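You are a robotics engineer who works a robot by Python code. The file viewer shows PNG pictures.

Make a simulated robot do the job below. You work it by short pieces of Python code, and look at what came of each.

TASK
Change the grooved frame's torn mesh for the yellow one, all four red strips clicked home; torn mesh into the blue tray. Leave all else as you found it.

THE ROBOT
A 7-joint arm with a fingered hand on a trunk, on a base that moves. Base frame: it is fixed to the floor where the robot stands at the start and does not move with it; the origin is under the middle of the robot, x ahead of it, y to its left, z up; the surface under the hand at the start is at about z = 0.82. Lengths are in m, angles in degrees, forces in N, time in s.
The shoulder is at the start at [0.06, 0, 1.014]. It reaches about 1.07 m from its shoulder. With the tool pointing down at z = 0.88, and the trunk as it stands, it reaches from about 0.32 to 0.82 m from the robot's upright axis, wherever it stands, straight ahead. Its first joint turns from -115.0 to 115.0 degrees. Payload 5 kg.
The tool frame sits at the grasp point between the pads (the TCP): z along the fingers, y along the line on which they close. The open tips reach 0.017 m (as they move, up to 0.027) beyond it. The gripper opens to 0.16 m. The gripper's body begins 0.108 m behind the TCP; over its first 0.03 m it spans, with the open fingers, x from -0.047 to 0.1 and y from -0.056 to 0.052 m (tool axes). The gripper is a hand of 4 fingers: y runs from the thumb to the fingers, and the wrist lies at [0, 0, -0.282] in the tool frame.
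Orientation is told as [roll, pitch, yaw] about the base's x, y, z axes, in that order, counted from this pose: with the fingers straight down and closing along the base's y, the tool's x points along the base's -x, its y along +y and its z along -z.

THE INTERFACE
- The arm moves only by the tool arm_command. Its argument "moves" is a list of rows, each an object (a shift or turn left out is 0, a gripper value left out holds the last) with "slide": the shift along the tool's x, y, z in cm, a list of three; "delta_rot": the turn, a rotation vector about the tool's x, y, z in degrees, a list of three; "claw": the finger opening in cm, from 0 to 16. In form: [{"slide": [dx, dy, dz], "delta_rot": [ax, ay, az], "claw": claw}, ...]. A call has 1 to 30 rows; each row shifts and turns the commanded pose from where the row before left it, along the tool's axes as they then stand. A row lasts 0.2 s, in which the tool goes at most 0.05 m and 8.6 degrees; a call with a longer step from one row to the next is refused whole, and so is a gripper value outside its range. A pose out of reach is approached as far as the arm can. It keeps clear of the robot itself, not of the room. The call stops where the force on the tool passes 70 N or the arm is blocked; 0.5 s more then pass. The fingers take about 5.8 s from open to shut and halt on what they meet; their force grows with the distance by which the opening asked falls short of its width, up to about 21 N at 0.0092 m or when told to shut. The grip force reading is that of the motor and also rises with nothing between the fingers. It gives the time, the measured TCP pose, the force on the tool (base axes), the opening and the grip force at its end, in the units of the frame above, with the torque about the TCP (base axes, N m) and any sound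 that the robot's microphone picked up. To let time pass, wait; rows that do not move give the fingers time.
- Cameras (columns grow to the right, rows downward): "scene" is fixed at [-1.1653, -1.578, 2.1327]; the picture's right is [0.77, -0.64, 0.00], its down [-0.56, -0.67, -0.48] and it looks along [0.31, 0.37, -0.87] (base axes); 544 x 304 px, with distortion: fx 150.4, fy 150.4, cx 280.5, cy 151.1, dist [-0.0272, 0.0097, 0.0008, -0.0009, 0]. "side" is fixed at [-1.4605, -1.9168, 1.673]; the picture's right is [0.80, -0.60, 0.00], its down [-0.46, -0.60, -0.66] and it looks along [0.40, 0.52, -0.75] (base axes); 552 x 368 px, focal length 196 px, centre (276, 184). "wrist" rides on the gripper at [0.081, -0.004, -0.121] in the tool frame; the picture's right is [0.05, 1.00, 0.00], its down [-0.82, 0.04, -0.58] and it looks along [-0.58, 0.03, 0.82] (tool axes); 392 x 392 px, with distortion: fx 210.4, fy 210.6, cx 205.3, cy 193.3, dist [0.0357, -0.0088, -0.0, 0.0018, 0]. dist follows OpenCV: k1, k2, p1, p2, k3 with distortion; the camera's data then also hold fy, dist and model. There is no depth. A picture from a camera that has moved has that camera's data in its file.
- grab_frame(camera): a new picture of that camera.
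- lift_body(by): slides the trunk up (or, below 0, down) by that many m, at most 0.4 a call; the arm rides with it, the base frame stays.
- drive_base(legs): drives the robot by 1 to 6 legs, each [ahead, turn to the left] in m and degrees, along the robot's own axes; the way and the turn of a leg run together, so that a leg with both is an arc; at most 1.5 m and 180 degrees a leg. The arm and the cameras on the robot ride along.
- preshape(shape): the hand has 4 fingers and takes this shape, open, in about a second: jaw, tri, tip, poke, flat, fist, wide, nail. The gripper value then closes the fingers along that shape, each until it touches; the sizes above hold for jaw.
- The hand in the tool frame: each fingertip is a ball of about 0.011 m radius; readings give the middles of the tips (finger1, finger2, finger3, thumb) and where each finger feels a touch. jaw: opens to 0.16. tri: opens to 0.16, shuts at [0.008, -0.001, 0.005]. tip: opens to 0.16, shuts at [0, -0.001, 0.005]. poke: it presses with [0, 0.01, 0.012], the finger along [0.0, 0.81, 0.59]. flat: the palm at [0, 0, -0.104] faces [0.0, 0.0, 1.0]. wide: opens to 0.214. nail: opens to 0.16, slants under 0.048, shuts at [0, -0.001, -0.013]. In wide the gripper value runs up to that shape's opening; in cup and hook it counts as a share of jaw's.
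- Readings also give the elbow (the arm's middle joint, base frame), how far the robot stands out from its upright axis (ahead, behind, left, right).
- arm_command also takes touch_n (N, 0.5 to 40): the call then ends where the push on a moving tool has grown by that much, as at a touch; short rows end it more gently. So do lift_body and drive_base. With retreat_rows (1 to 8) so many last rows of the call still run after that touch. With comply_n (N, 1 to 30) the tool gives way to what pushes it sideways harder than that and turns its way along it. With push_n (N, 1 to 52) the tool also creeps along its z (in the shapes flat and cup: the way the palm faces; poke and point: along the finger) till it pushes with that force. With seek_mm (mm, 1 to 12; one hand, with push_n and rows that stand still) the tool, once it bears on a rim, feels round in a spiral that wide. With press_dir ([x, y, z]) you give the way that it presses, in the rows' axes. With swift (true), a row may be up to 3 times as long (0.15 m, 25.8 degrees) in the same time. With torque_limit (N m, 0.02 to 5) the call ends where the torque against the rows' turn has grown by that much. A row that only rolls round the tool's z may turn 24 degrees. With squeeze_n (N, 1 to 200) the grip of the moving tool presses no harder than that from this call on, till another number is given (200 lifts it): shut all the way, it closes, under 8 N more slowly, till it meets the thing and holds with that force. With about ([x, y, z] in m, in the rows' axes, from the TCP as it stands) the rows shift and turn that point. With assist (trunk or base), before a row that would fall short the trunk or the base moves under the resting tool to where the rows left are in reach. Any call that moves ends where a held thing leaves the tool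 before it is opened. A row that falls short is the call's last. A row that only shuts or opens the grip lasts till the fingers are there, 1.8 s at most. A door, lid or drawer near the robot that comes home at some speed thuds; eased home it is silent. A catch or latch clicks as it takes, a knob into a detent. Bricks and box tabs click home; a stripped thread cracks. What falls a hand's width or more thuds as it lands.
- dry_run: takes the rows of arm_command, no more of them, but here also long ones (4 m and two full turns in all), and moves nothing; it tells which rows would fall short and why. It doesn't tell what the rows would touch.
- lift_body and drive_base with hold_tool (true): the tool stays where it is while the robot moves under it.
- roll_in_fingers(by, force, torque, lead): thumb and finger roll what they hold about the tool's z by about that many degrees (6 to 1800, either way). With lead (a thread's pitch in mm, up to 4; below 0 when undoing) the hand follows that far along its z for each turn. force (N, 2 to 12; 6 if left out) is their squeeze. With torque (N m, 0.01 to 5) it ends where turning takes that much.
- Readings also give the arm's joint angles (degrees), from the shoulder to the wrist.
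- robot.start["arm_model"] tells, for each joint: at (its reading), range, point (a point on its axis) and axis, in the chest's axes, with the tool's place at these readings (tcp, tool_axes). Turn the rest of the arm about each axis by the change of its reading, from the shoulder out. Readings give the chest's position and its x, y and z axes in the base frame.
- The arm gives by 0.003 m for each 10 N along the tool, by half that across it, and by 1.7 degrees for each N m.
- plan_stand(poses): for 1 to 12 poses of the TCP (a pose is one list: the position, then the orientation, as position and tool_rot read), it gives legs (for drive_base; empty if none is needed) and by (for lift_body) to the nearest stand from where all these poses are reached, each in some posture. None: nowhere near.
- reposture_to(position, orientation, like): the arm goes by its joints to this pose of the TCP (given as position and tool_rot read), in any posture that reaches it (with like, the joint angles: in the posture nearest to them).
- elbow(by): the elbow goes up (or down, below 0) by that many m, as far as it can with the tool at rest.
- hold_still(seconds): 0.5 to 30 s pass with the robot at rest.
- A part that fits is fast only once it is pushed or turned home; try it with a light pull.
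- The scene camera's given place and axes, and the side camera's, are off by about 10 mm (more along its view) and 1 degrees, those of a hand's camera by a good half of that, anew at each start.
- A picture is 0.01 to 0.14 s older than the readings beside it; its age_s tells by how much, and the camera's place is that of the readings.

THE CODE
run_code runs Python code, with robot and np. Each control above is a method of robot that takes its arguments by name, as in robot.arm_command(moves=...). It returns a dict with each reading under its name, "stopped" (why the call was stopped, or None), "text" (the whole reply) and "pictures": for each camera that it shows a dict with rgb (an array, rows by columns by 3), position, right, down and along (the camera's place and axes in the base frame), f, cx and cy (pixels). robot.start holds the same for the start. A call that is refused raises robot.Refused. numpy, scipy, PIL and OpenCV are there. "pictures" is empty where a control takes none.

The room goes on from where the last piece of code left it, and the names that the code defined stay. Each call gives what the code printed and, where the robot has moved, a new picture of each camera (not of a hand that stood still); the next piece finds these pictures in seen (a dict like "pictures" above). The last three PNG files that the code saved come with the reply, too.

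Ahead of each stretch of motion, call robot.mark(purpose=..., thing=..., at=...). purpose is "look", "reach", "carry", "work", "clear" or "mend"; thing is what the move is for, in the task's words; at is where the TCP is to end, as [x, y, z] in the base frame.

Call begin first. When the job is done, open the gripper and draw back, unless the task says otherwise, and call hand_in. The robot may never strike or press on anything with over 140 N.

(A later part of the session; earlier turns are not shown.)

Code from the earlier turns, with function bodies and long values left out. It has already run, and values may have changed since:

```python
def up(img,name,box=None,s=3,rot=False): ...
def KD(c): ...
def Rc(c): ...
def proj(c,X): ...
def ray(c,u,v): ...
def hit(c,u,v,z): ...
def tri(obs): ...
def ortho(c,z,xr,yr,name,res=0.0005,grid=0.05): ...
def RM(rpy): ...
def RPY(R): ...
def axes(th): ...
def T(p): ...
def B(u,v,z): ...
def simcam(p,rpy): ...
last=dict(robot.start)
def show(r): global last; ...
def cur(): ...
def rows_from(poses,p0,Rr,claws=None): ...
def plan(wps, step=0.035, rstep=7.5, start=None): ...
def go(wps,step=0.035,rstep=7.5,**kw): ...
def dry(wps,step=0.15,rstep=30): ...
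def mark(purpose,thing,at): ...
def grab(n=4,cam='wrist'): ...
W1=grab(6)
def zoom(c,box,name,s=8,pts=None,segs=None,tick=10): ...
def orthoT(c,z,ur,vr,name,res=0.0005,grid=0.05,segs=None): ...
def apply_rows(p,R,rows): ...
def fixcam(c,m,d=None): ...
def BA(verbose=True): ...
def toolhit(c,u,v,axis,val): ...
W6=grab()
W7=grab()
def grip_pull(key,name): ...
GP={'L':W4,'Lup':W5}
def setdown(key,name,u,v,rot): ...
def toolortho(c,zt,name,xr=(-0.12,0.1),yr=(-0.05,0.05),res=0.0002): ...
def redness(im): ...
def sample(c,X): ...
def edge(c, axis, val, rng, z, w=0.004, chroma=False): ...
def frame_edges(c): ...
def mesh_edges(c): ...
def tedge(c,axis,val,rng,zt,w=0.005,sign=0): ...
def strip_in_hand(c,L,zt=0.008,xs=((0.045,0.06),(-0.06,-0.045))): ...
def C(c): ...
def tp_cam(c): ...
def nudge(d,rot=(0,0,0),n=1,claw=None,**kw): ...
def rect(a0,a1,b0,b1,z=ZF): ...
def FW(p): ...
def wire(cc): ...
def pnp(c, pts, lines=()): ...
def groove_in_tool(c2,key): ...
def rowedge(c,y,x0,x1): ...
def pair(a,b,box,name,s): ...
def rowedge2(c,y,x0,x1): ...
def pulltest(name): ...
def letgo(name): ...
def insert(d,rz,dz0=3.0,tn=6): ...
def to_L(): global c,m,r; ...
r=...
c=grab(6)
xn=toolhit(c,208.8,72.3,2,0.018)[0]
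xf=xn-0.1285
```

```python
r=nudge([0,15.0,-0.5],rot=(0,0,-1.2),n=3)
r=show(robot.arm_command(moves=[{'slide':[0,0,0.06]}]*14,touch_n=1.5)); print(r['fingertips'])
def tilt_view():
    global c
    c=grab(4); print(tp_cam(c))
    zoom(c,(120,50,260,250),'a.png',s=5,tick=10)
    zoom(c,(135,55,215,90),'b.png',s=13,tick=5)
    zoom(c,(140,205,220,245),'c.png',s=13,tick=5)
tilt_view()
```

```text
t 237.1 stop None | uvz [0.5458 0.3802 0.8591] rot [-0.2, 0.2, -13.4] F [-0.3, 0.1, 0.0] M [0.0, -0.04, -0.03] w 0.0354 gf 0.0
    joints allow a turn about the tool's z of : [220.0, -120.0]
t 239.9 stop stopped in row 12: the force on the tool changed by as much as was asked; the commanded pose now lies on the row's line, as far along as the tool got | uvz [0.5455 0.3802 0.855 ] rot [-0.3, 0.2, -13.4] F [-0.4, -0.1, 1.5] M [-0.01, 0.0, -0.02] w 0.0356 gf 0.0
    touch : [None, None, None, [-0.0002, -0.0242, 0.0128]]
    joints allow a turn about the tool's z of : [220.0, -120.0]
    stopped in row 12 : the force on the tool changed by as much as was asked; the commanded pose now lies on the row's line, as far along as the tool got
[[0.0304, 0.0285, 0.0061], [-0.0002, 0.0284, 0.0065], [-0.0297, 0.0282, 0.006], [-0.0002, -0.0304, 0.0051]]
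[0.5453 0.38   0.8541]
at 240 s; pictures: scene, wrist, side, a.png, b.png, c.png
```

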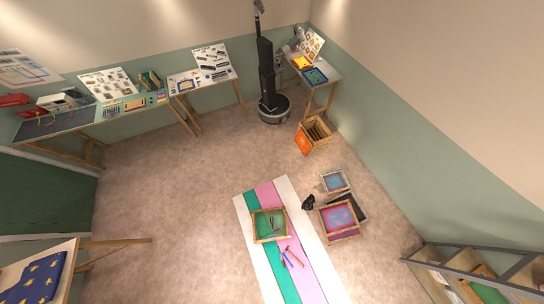

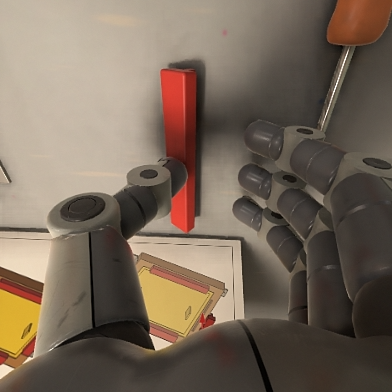

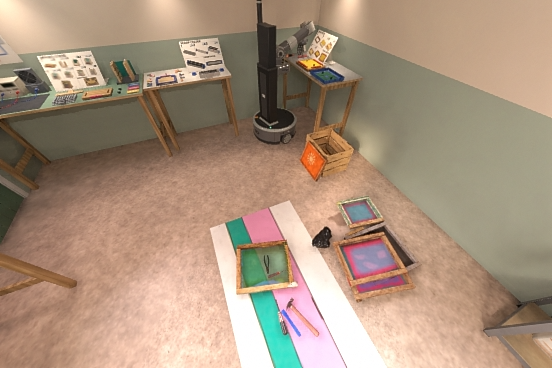

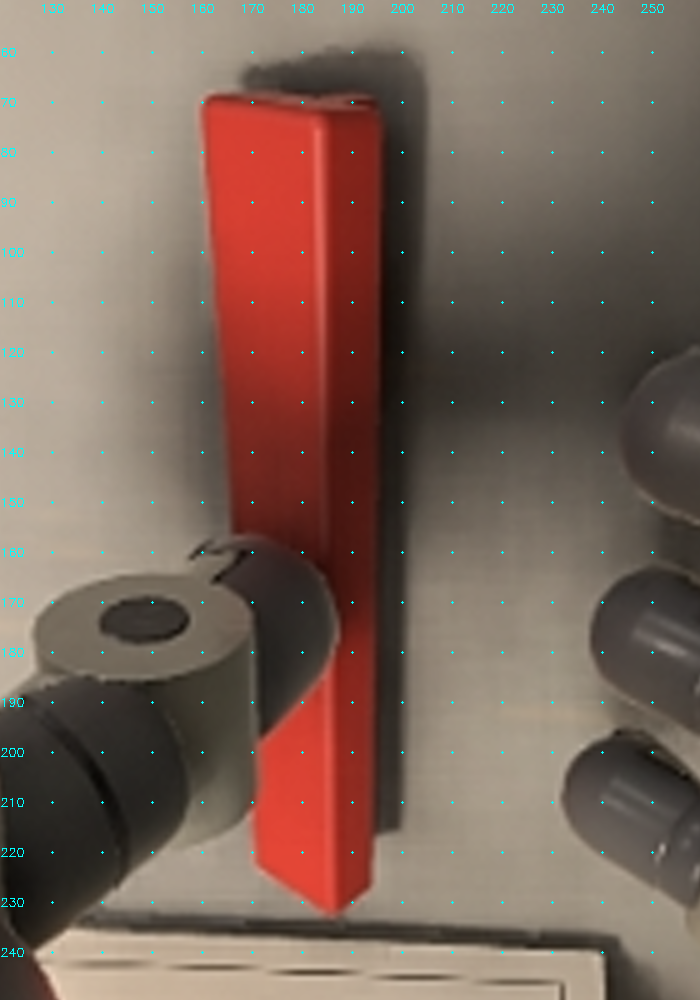

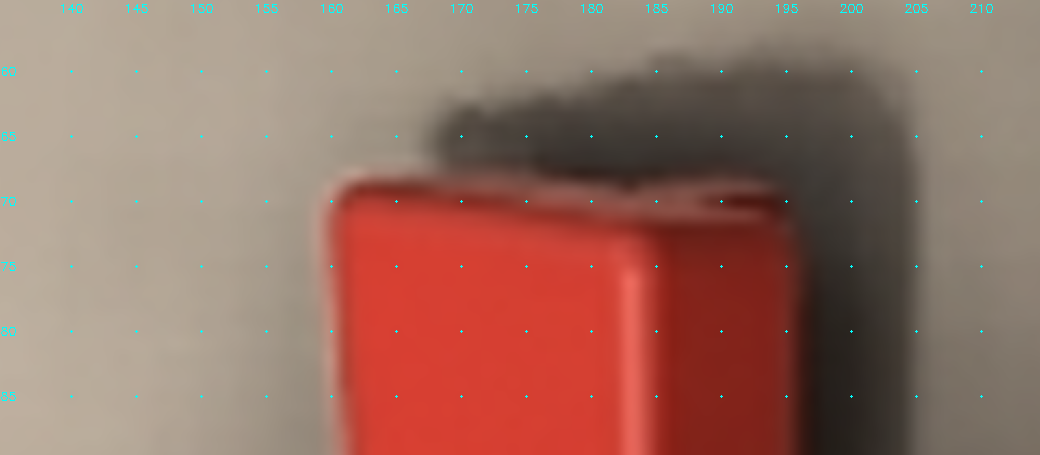

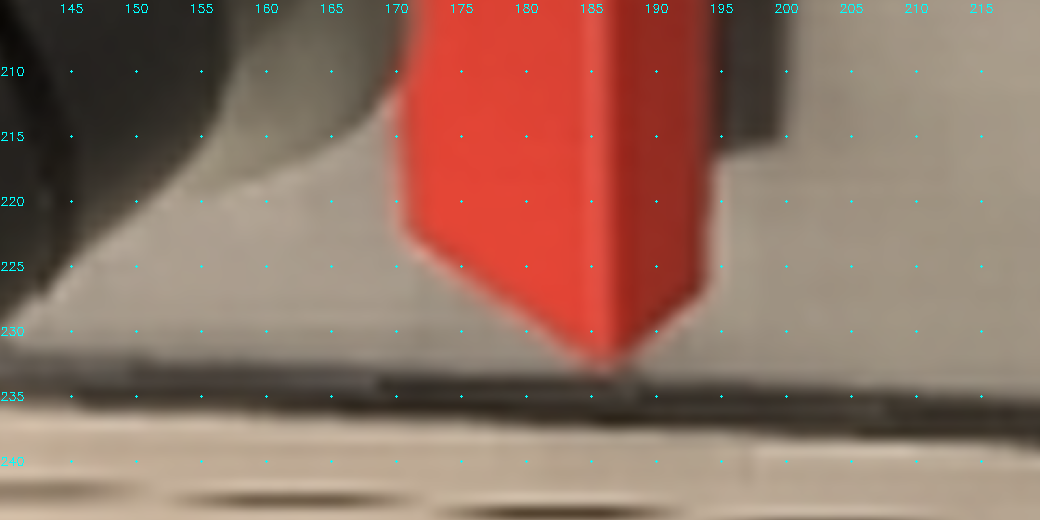

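```python
r=show(robot.arm_command(moves=[{'slide':[0,0.1,0]}]*7,push_n=2)); print(r['fingertips'])
tilt_view()
```

```text
t 241.7 stop None | uvz [0.5463 0.3873 0.8552] rot [-0.4, 0.3, -13.3] F [-0.2, -0.8, 2.6] M [-0.14, 0.05, 0.02] w 0.0352 gf 0.1
    touch : [None, None, None, [0.0005, -0.028, 0.0155]]
    joints allow a turn about the tool's z of : [220.0, -120.0]
[[0.0304, 0.0285, 0.0061], [-0.0002, 0.0284, 0.0065], [-0.0297, 0.0282, 0.006], [0.0002, -0.0306, 0.003]]
[0.5454 0.3876 0.8532]
at 242 s; pictures: scene, wrist, side, a.png, b.png, c.png
```

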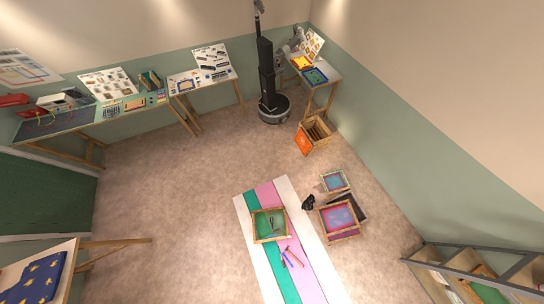

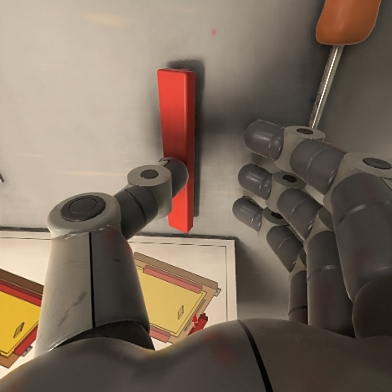

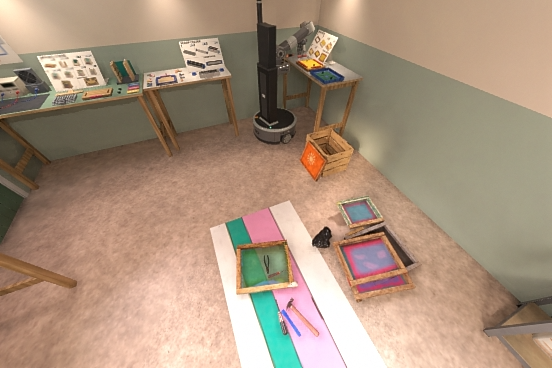

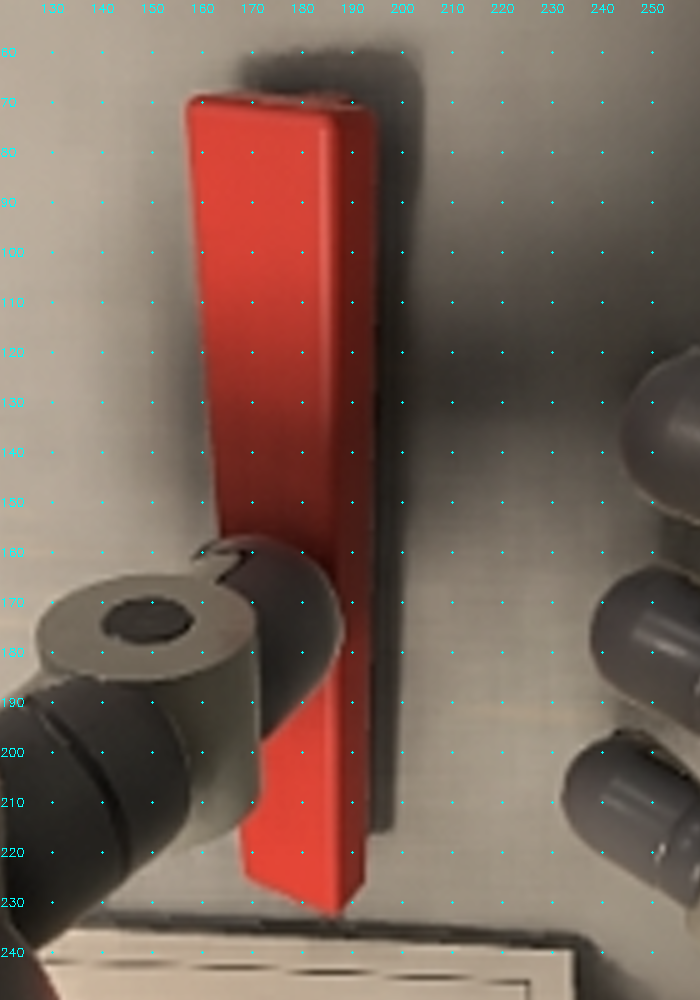

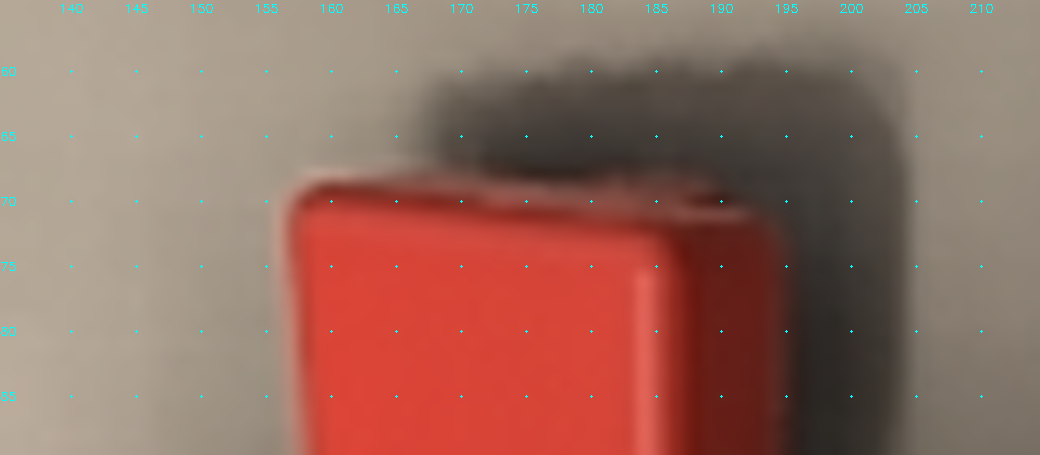

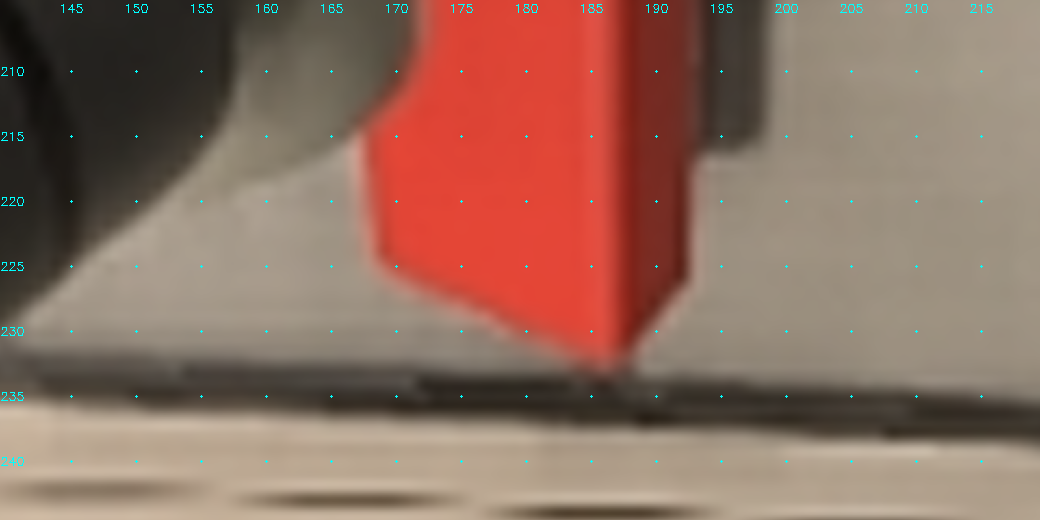

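```python
def far_tilt(c,x0,x1):
    pts=[]
    for x in range(x0,x1+1):
        pr=c['rgb'][215:242,x].astype(float); red=(pr[:,0]-2*pr[:,1]+pr[:,2])/(pr.sum(1)+25)
        th=red[:3].mean()/2; i=np.where(red<th)[0][0]; y=215+i-1+(red[i-1]-th)/(red[i-1]-red[i])
        pts.append(toolhit(c,x,y,0,-0.0645))
    pts=np.array(pts); return round(float(-np.degrees(np.arctan(np.polyfit(pts[:,1],pts[:,2],1)[0]))),1)
print('tilt',far_tilt(c,171,184),'ref upright',far_tilt(W7,199,216))
r=show(robot.arm_command(moves=[{'slide':[0,0.1,0]}]*8,push_n=2)); print(r['fingertips'])
tilt_view(); print('tilt',far_tilt(c,170,183))
```

```text
tilt 28.8 ref upright 0.6
t 243.8 stop None | uvz [0.5457 0.3951 0.854 ] rot [-0.4, 0.3, -13.3] F [0.4, -1.0, 4.1] M [-0.09, 0.05, -0.01] w 0.0351 gf 0.0
    touch : [None, None, None, [-0.0016, -0.0281, 0.0162]]
    joints allow a turn about the tool's z of : [220.0, -120.0]
[[0.0304, 0.0285, 0.0061], [-0.0002, 0.0284, 0.0065], [-0.0297, 0.0282, 0.006], [0.0002, -0.0306, 0.003]]
[0.5452 0.3955 0.8551]
tilt 28.2
at 244 s; pictures: scene, wrist, side, a.png, b.png, c.png
```

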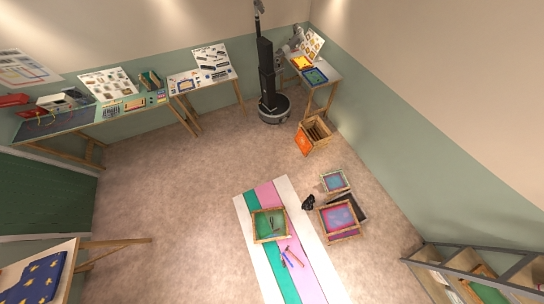

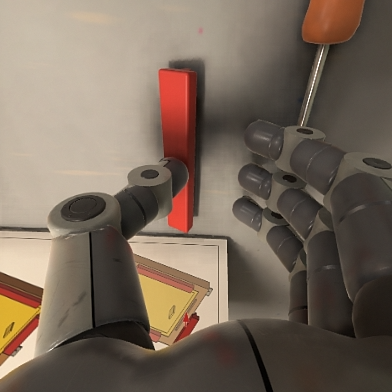

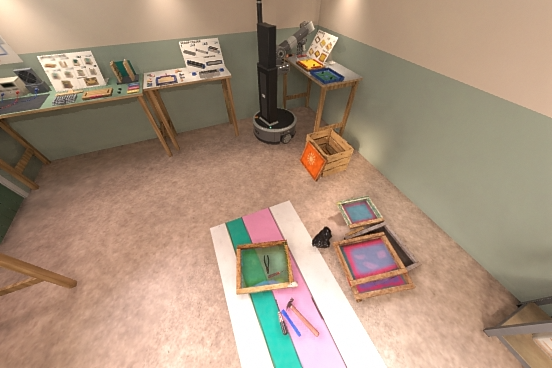

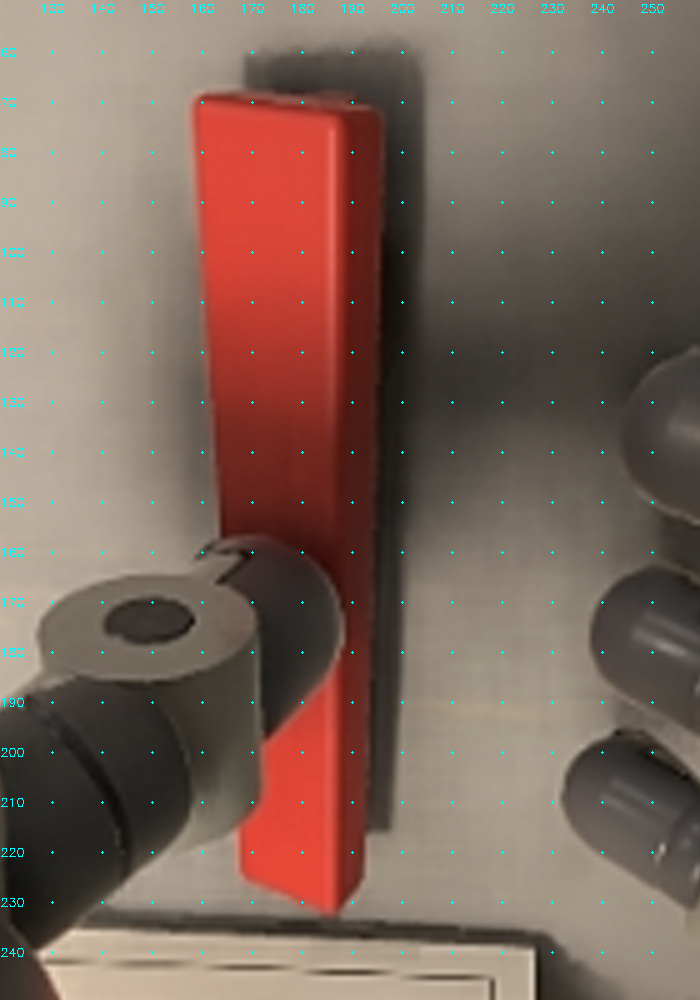

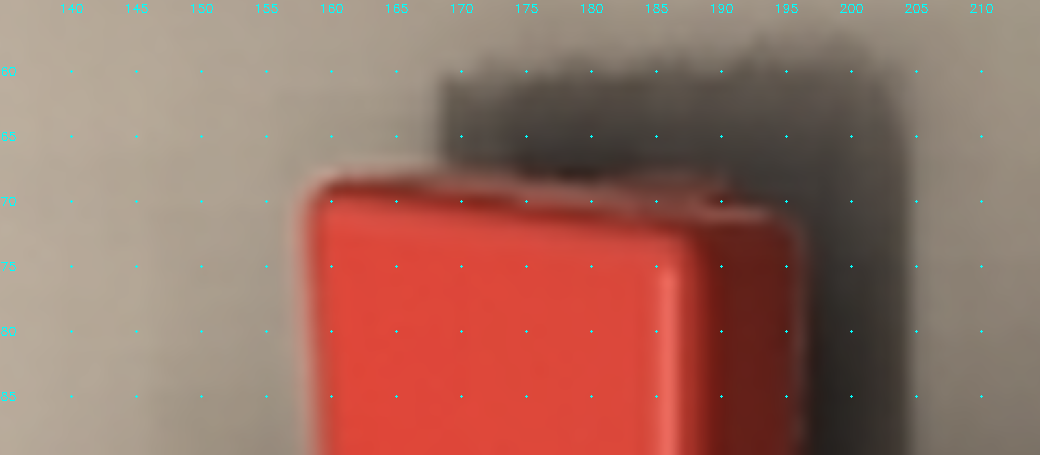

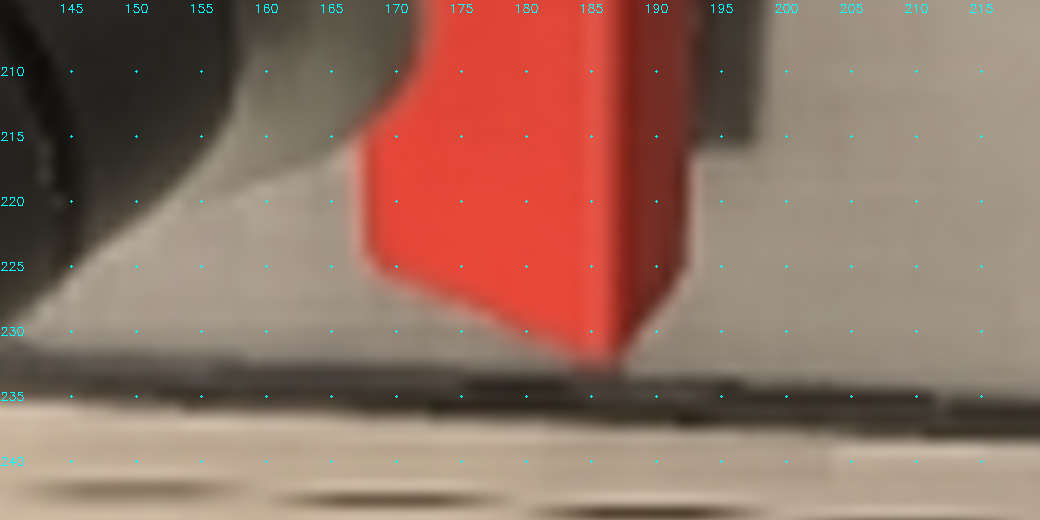

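```python
cS=c
zoom(c,(280,0,392,140),'a.png',s=6); zoom(W7,(280,0,392,160),'b.png',s=6)
for h in (0.005,0.010,0.014):
    z=0.8178+h
    print(h,T(hit(C(c),314,85,z)).round(4),T(hit(C(c),303,125,z)).round(4),T(hit(C(W7),370,93,z)).round(4),T(hit(C(W7),348.5,148,z)).round(4))
for n,p in (('TL',(167.5,225)),('TR',(187,233.3)),('BR',(192.7,225.3))):
    q=toolhit(c,*p,0,-0.0645); print(n,(q*1000).round(1))
for n,p,z in (('TL',(157.8,74),0.0235),('TR',(187.5,76),0.0135),('tongue',(186,68.5),0.036)):
    print(n,'near',(toolhit(c,*p,2,z)*1000).round(1))
```

```text
0.005 [0.4861 0.4579 0.8228] [0.5122 0.4598 0.8228] [0.4919 0.457  0.8228] [0.5285 0.4603 0.8228]
0.01 [0.4856 0.4555 0.8278] [0.5108 0.4574 0.8278] [0.4911 0.4533 0.8278] [0.5265 0.4565 0.8278]
0.014 [0.4852 0.4536 0.8318] [0.5097 0.4555 0.8318] [0.4905 0.4504 0.8318] [0.5249 0.4535 0.8318]
TL [-64.5 -37.2  21.5]
TR [-64.5 -18.1  11.5]
BR [-64.5 -13.3  22.2]
TL near [ 60.3 -37.1  23.5]
TR near [ 61.4 -18.4  13.5]
tongue near [ 63.  -20.6  36. ]
at 244 s; pictures: a.png, b.png
```

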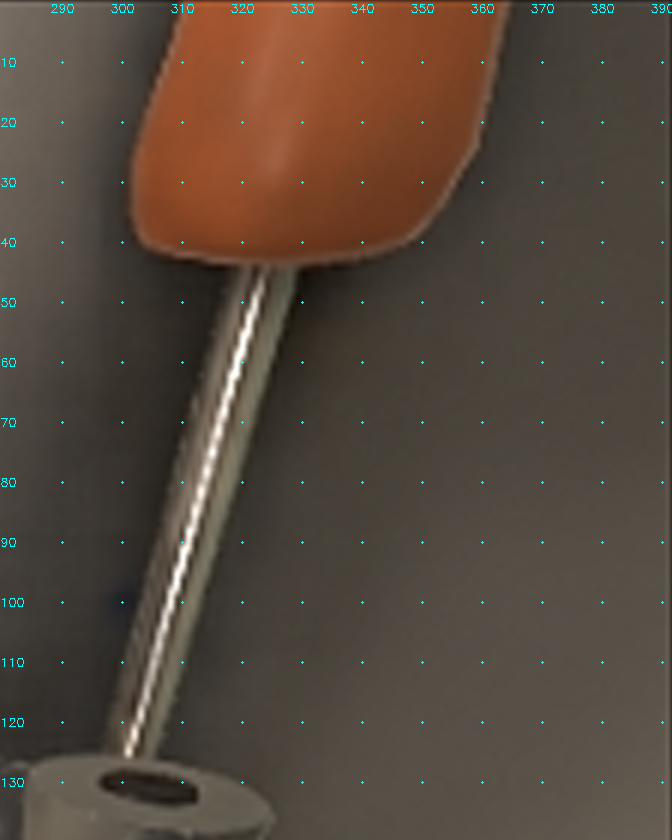

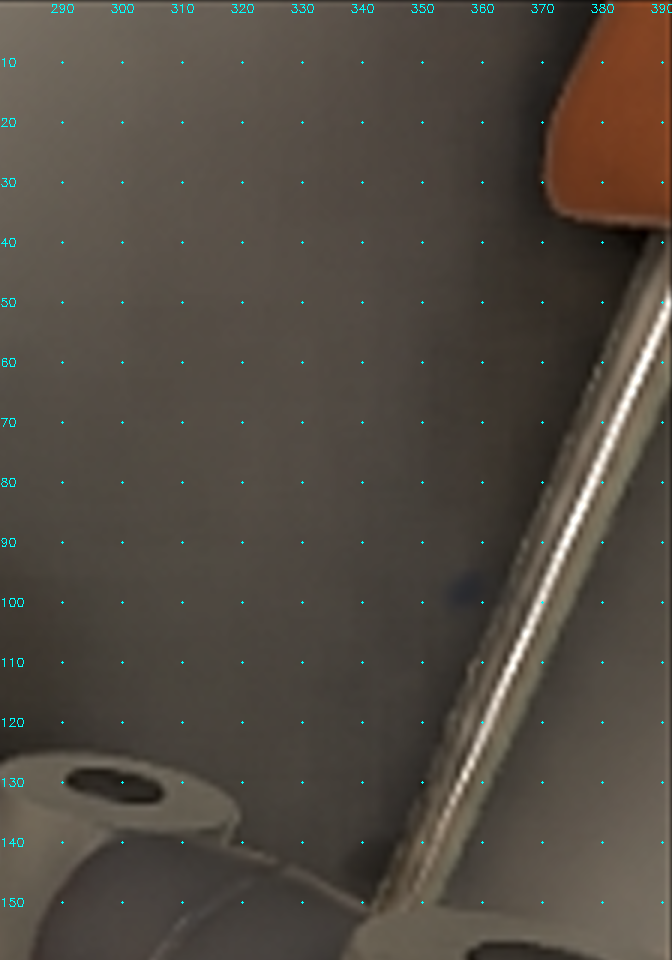

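```python
r=show(robot.arm_command(moves=[{'claw':2.6},{'claw':1.6},{'claw':0.7}],push_n=2)); print(r['fingertips'])
c=grab(4); print(tp_cam(c))
zoom(c,(140,50,280,250),'a.png',s=5,tick=10)
zoom(c,(155,205,235,245),'c.png',s=13,tick=5)
```

```text
t 246.1 stop None | uvz [0.5458 0.395  0.8517] rot [-0.2, 0.4, -13.4] F [0.8, -0.6, 0.1] M [0.0, -0.02, -0.01] w 0.007 gf 0.0
    mean force : [-0.13, -0.32, 0.1]
    joints allow a turn about the tool's z of : [220.0, -120.0]
[[0.0297, 0.0143, 0.0063], [0.0004, 0.0146, 0.0064], [-0.0303, 0.0144, 0.006], [0.0005, -0.0157, 0.004]]
[0.546  0.3955 0.8527]
at 246 s; pictures: scene, wrist, side, a.png, c.png
```

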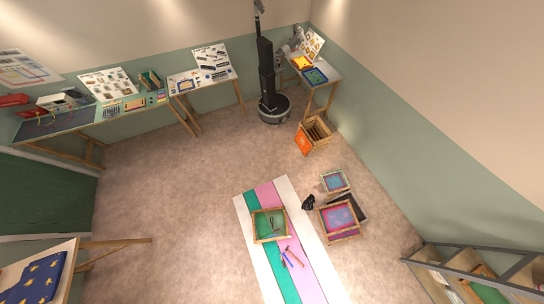

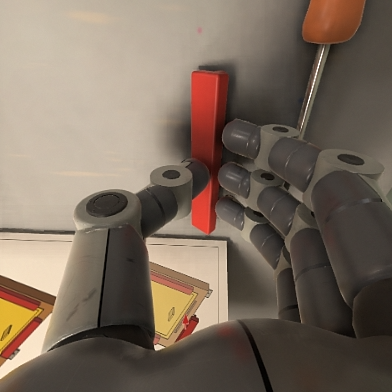

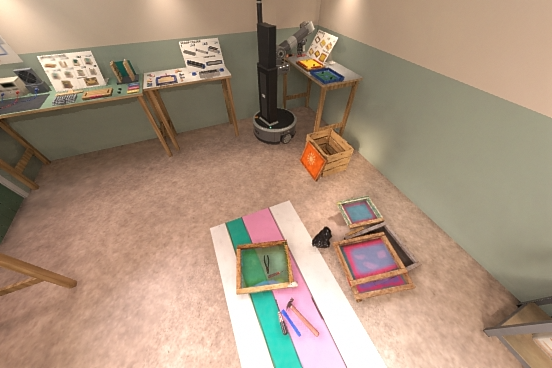

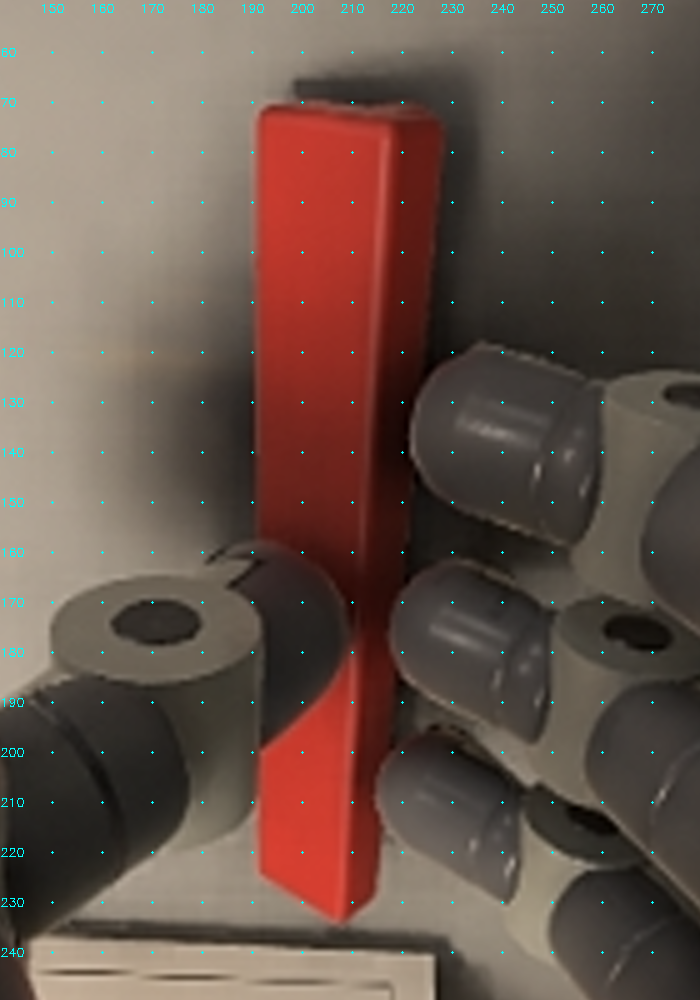

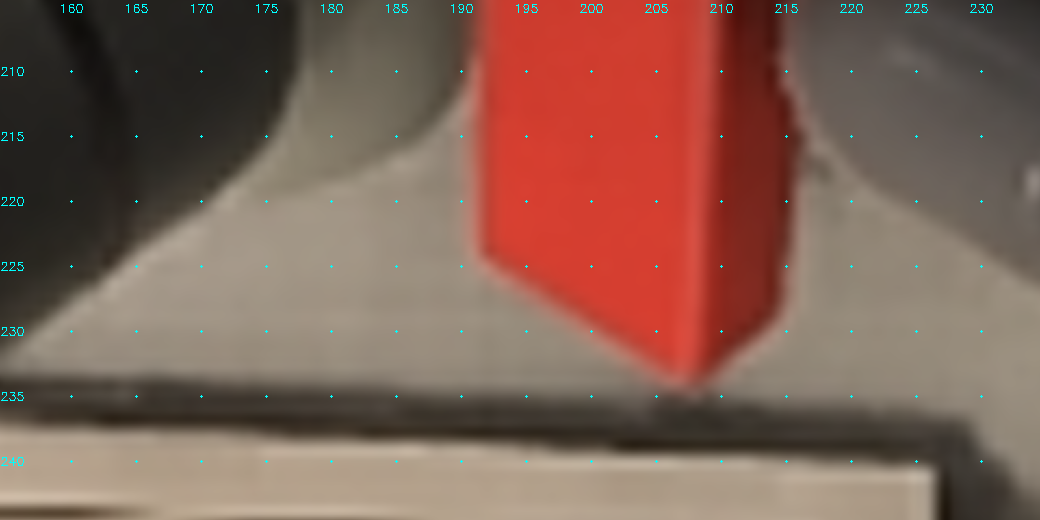

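```python
for h in (0.004,0.008,0.012,0.016):
    z=0.8178+h
    print(h,'W1',[T(hit(C(W1),*p,z))[:2].round(4) for p in ((392-40/3-.5,392-943/3-.5),(392-100/3-.5,392-872/3-.5),(392-155/3-.5,392-808/3-.5))],'now',[T(hit(C(cS),*p,z))[:2].round(4) for p in ((323.5,48),(303,125))])
print(far_tilt(c,194,205))
for n,p in (('TL',(191,224.2)),('TR',(207.6,234.8)),('BR',(215,228.7))):
    q=toolhit(c,*p,0,-0.0645); print(n,(q*1000).round(1))
print((toolhit(c,217.5,77,2,0.011)*1000).round(1))
for cc,p in ((cS,(149,174)),(c,(171,174))):
    h=toolhit(cc,*p,0,0.013); t=cc['tips'][3]; print('thumb link angle',np.degrees(np.arctan2(t[1]-h[1],t[2]-h[2])))
h=toolhit(c,267,176,0,0.011); t=c['tips'][1]; print('finger',h,t)
```

```text
0.004 W1 [array([0.4789, 0.4584]), array([0.522 , 0.4602]), array([0.5714, 0.4617])] now [array([0.4664, 0.4564]), array([0.5124, 0.4603])]
0.008 W1 [array([0.4761, 0.4548]), array([0.5186, 0.4566]), array([0.5674, 0.4581])] now [array([0.4665, 0.4545]), array([0.5113, 0.4584])]
0.012 W1 [array([0.4733, 0.4512]), array([0.5153, 0.453 ]), array([0.5634, 0.4544])] now [array([0.4665, 0.4527]), array([0.5103, 0.4564])]
0.016 W1 [array([0.4706, 0.4476]), array([0.5119, 0.4494]), array([0.5593, 0.4508])] now [array([0.4666, 0.4509]), array([0.5092, 0.4545])]
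39.9
TL [-64.5 -15.   23.6]
TR [-64.5   0.8  10.4]
BR [-64.5   8.   18.5]
[62.  -1.3 11. ]
thumb link angle 23.71326708121848
thumb link angle 28.786058454481132
finger [ 0.011       0.03363713 -0.00963181] [0.0004 0.0146 0.0064]
at 246 s; pictures: none, as the robot has not moved
```

```python
r=show(robot.arm_command(moves=[{'slide':[0,0,-0.5]},{'slide':[0,0.3,-0.35]},{'slide':[0,0.5,0]},{'slide':[0,0.33,0]}]))
r=show(robot.arm_command(moves=[{'slide':[0,0,0.05]}]*14,touch_n=1.5)); print(r['fingertips'])
def tilt_view():
    global c
    c=grab(4); print(tp_cam(c))
    zoom(c,(130,50,270,250),'a.png',s=5,tick=10)
    zoom(c,(150,55,230,90),'b.png',s=13,tick=5)
    zoom(c,(150,205,230,245),'c.png',s=13,tick=5)
tilt_view()
```

```text
t 247.2 stop None | uvz [0.5456 0.4063 0.8609] rot [-0.3, 0.4, -13.4] F [-0.5, -0.4, 0.4] M [0.0, 0.01, -0.01] w 0.0072 gf 0.0
    joints allow a turn about the tool's z of : [220.0, -120.0]
t 249.4 stop stopped in row 9: the force on the tool changed by as much as was asked; the commanded pose now lies on the row's line, as far along as the tool got | uvz [0.5464 0.4059 0.8577] rot [-0.2, 0.3, -13.3] F [-0.7, -0.1, 1.5] M [-0.03, 0.0, -0.03] w 0.0076 gf 0.1
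    touch : [None, None, None, [-0.0003, -0.0121, 0.0156]]
    joints allow a turn about the tool's z of : [220.0, -120.0]
    stopped in row 9 : the force on the tool changed by as much as was asked; the commanded pose now lies on the row's line, as far along as the tool got
[[0.0297, 0.0143, 0.0063], [0.0004, 0.0146, 0.0064], [-0.0303, 0.0144, 0.006], [0.0005, -0.0157, 0.004]]
[0.546  0.4066 0.8575]
at 249 s; pictures: scene, wrist, side, a.png, b.png, c.png
```

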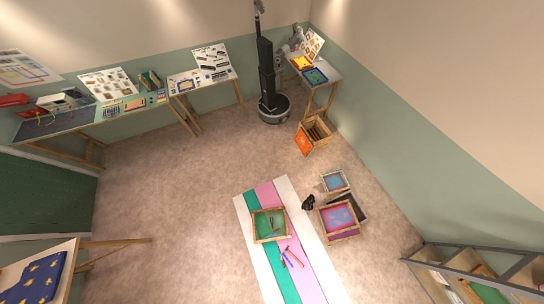

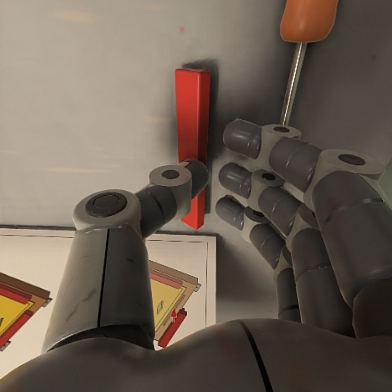

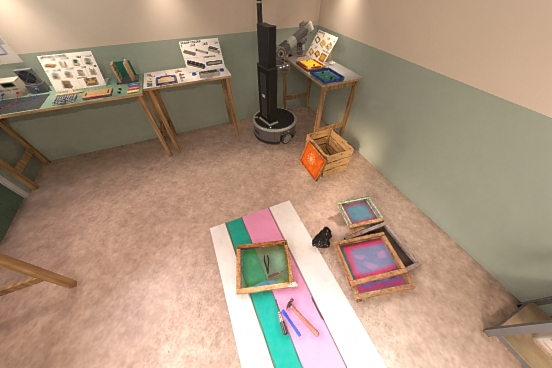

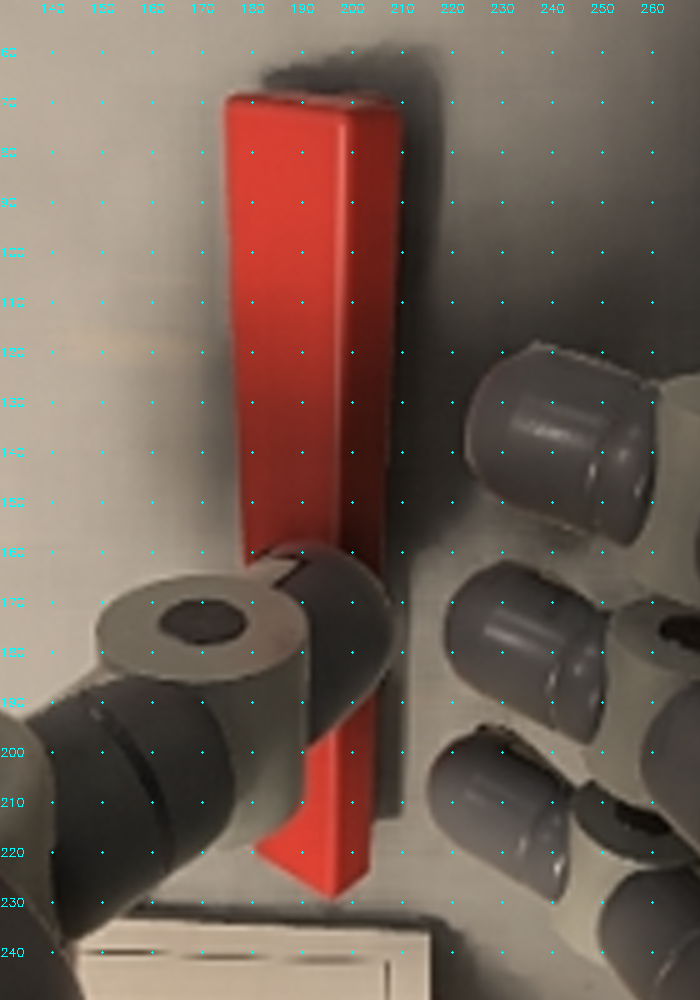

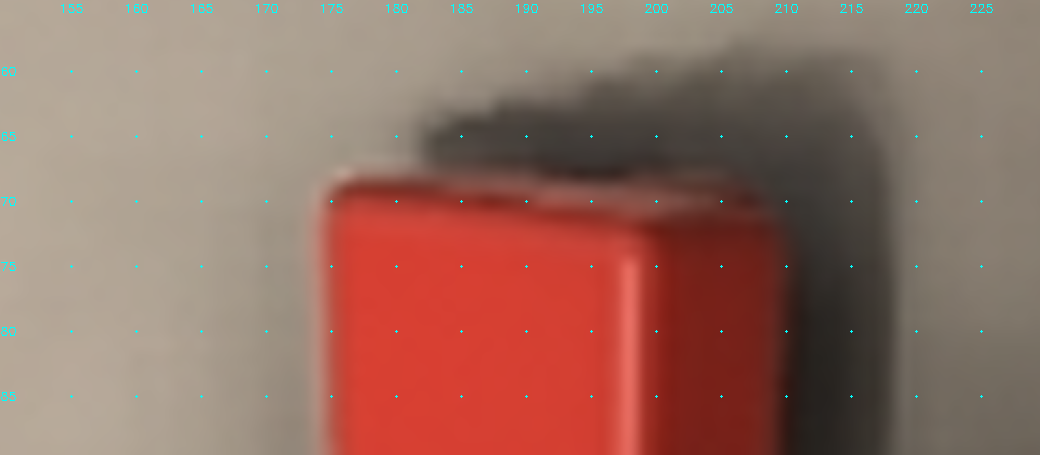

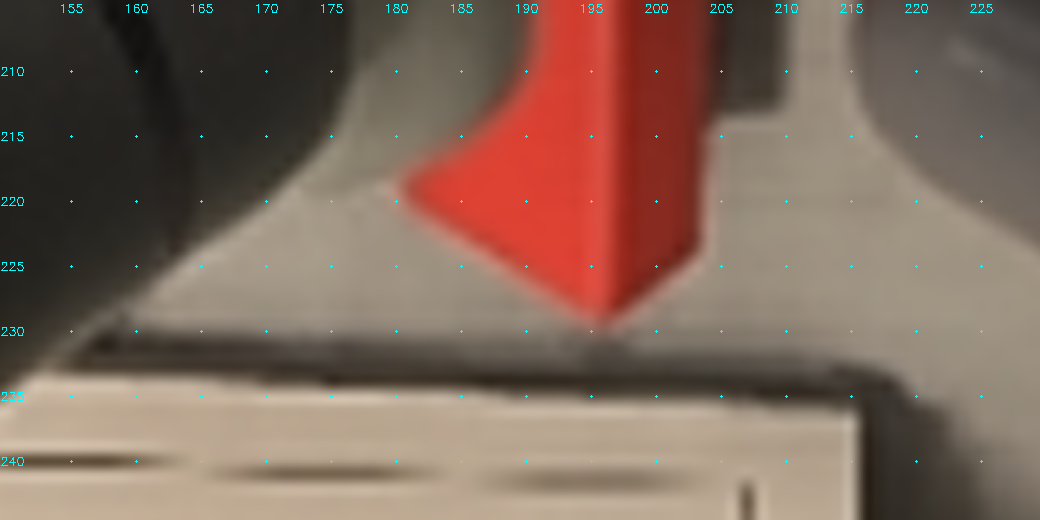

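```python
r=show(robot.arm_command(moves=[{'slide':[0,0.1,0]}]*9,push_n=2)); print(r['fingertips'])
tilt_view()
def far_tilt(c,x0,x1,y0=220):
    pts=[]
    for x in range(x0,x1+1):
        pr=c['rgb'][y0:242,x].astype(float); red=(pr[:,0]-2*pr[:,1]+pr[:,2])/(pr.sum(1)+25)
        k=np.argmax(red); th=red[k]/2; i=k+np.where(red[k:]<th)[0][0]; y=y0+i-1+(red[i-1]-th)/(red[i-1]-red[i])
        pts.append(toolhit(c,x,y,0,-0.0645))
    pts=np.array(pts); return round(float(-np.degrees(np.arctan(np.polyfit(pts[:,1],pts[:,2],1)[0]))),1)
print('tilt',far_tilt(c,181,193))
```

```text
t 251.4 stop None | uvz [0.5443 0.4152 0.8605] rot [-0.4, 0.3, -13.5] F [0.0, -0.8, 4.5] M [-0.07, 0.01, -0.03] w 0.007 gf 0.0
    touch : [None, None, None, [0.0012, -0.0184, 0.0192]]
    joints allow a turn about the tool's z of : [220.0, -120.0]
[[0.0297, 0.0143, 0.0063], [0.0004, 0.0146, 0.0064], [-0.0303, 0.0144, 0.006], [0.0005, -0.0157, 0.004]]
[0.5438 0.4157 0.8602]
tilt 16.9
at 252 s; pictures: scene, wrist, side, a.png, b.png, c.png
```

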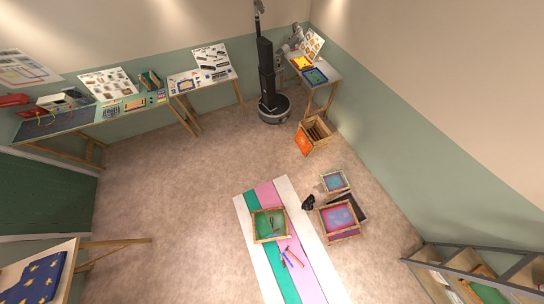

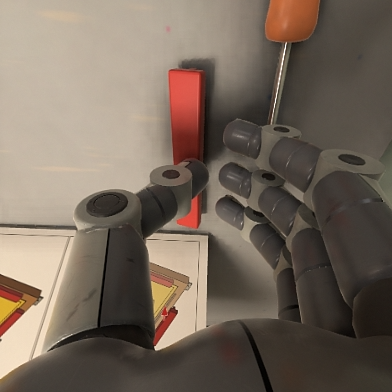

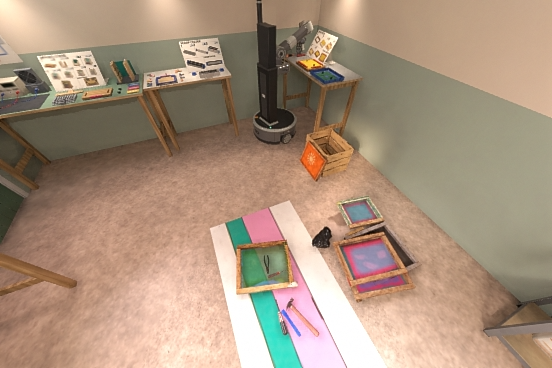

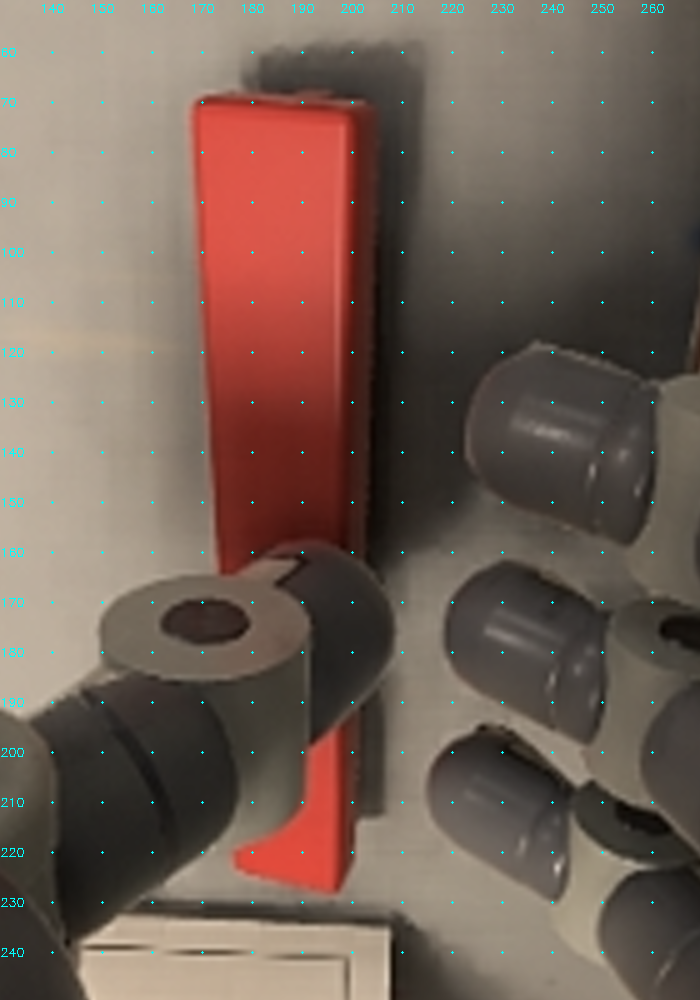

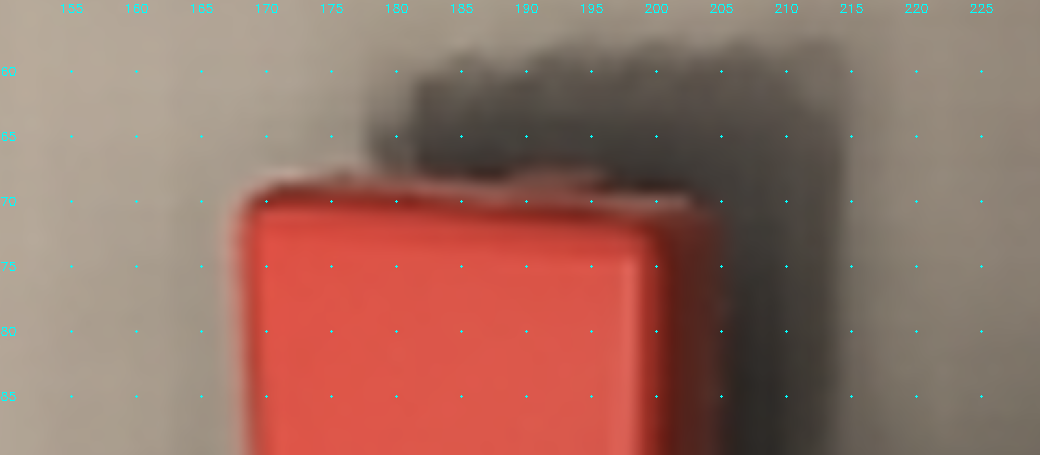

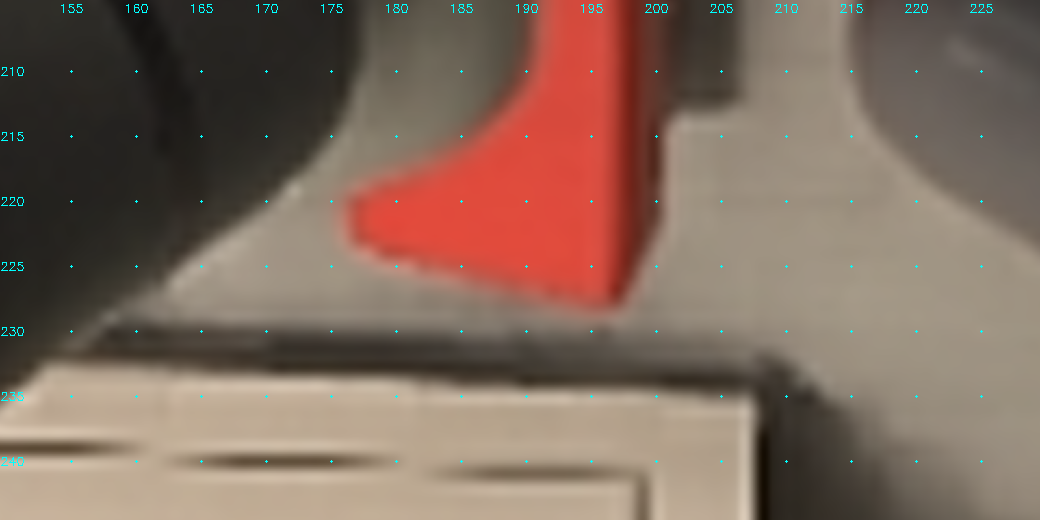

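```python
r=show(robot.arm_command(moves=[{'slide':[0,0.08,0]}]*6,push_n=1.5))
tilt_view(); print('tilt',far_tilt(c,180,193))
```

```text
t 253.1 stop None | uvz [0.5459 0.4204 0.8598] rot [-0.2, 0.4, -13.4] F [0.4, 0.2, 1.4] M [-0.04, 0.01, -0.02] w 0.0074 gf 0.1
    touch : [None, None, None, [-0.0059, -0.0192, 0.019]]
    joints allow a turn about the tool's z of : [220.0, -120.0]
[0.545  0.4213 0.859 ]
tilt -1.6
at 253 s; pictures: scene, wrist, side, a.png, b.png, c.png
```

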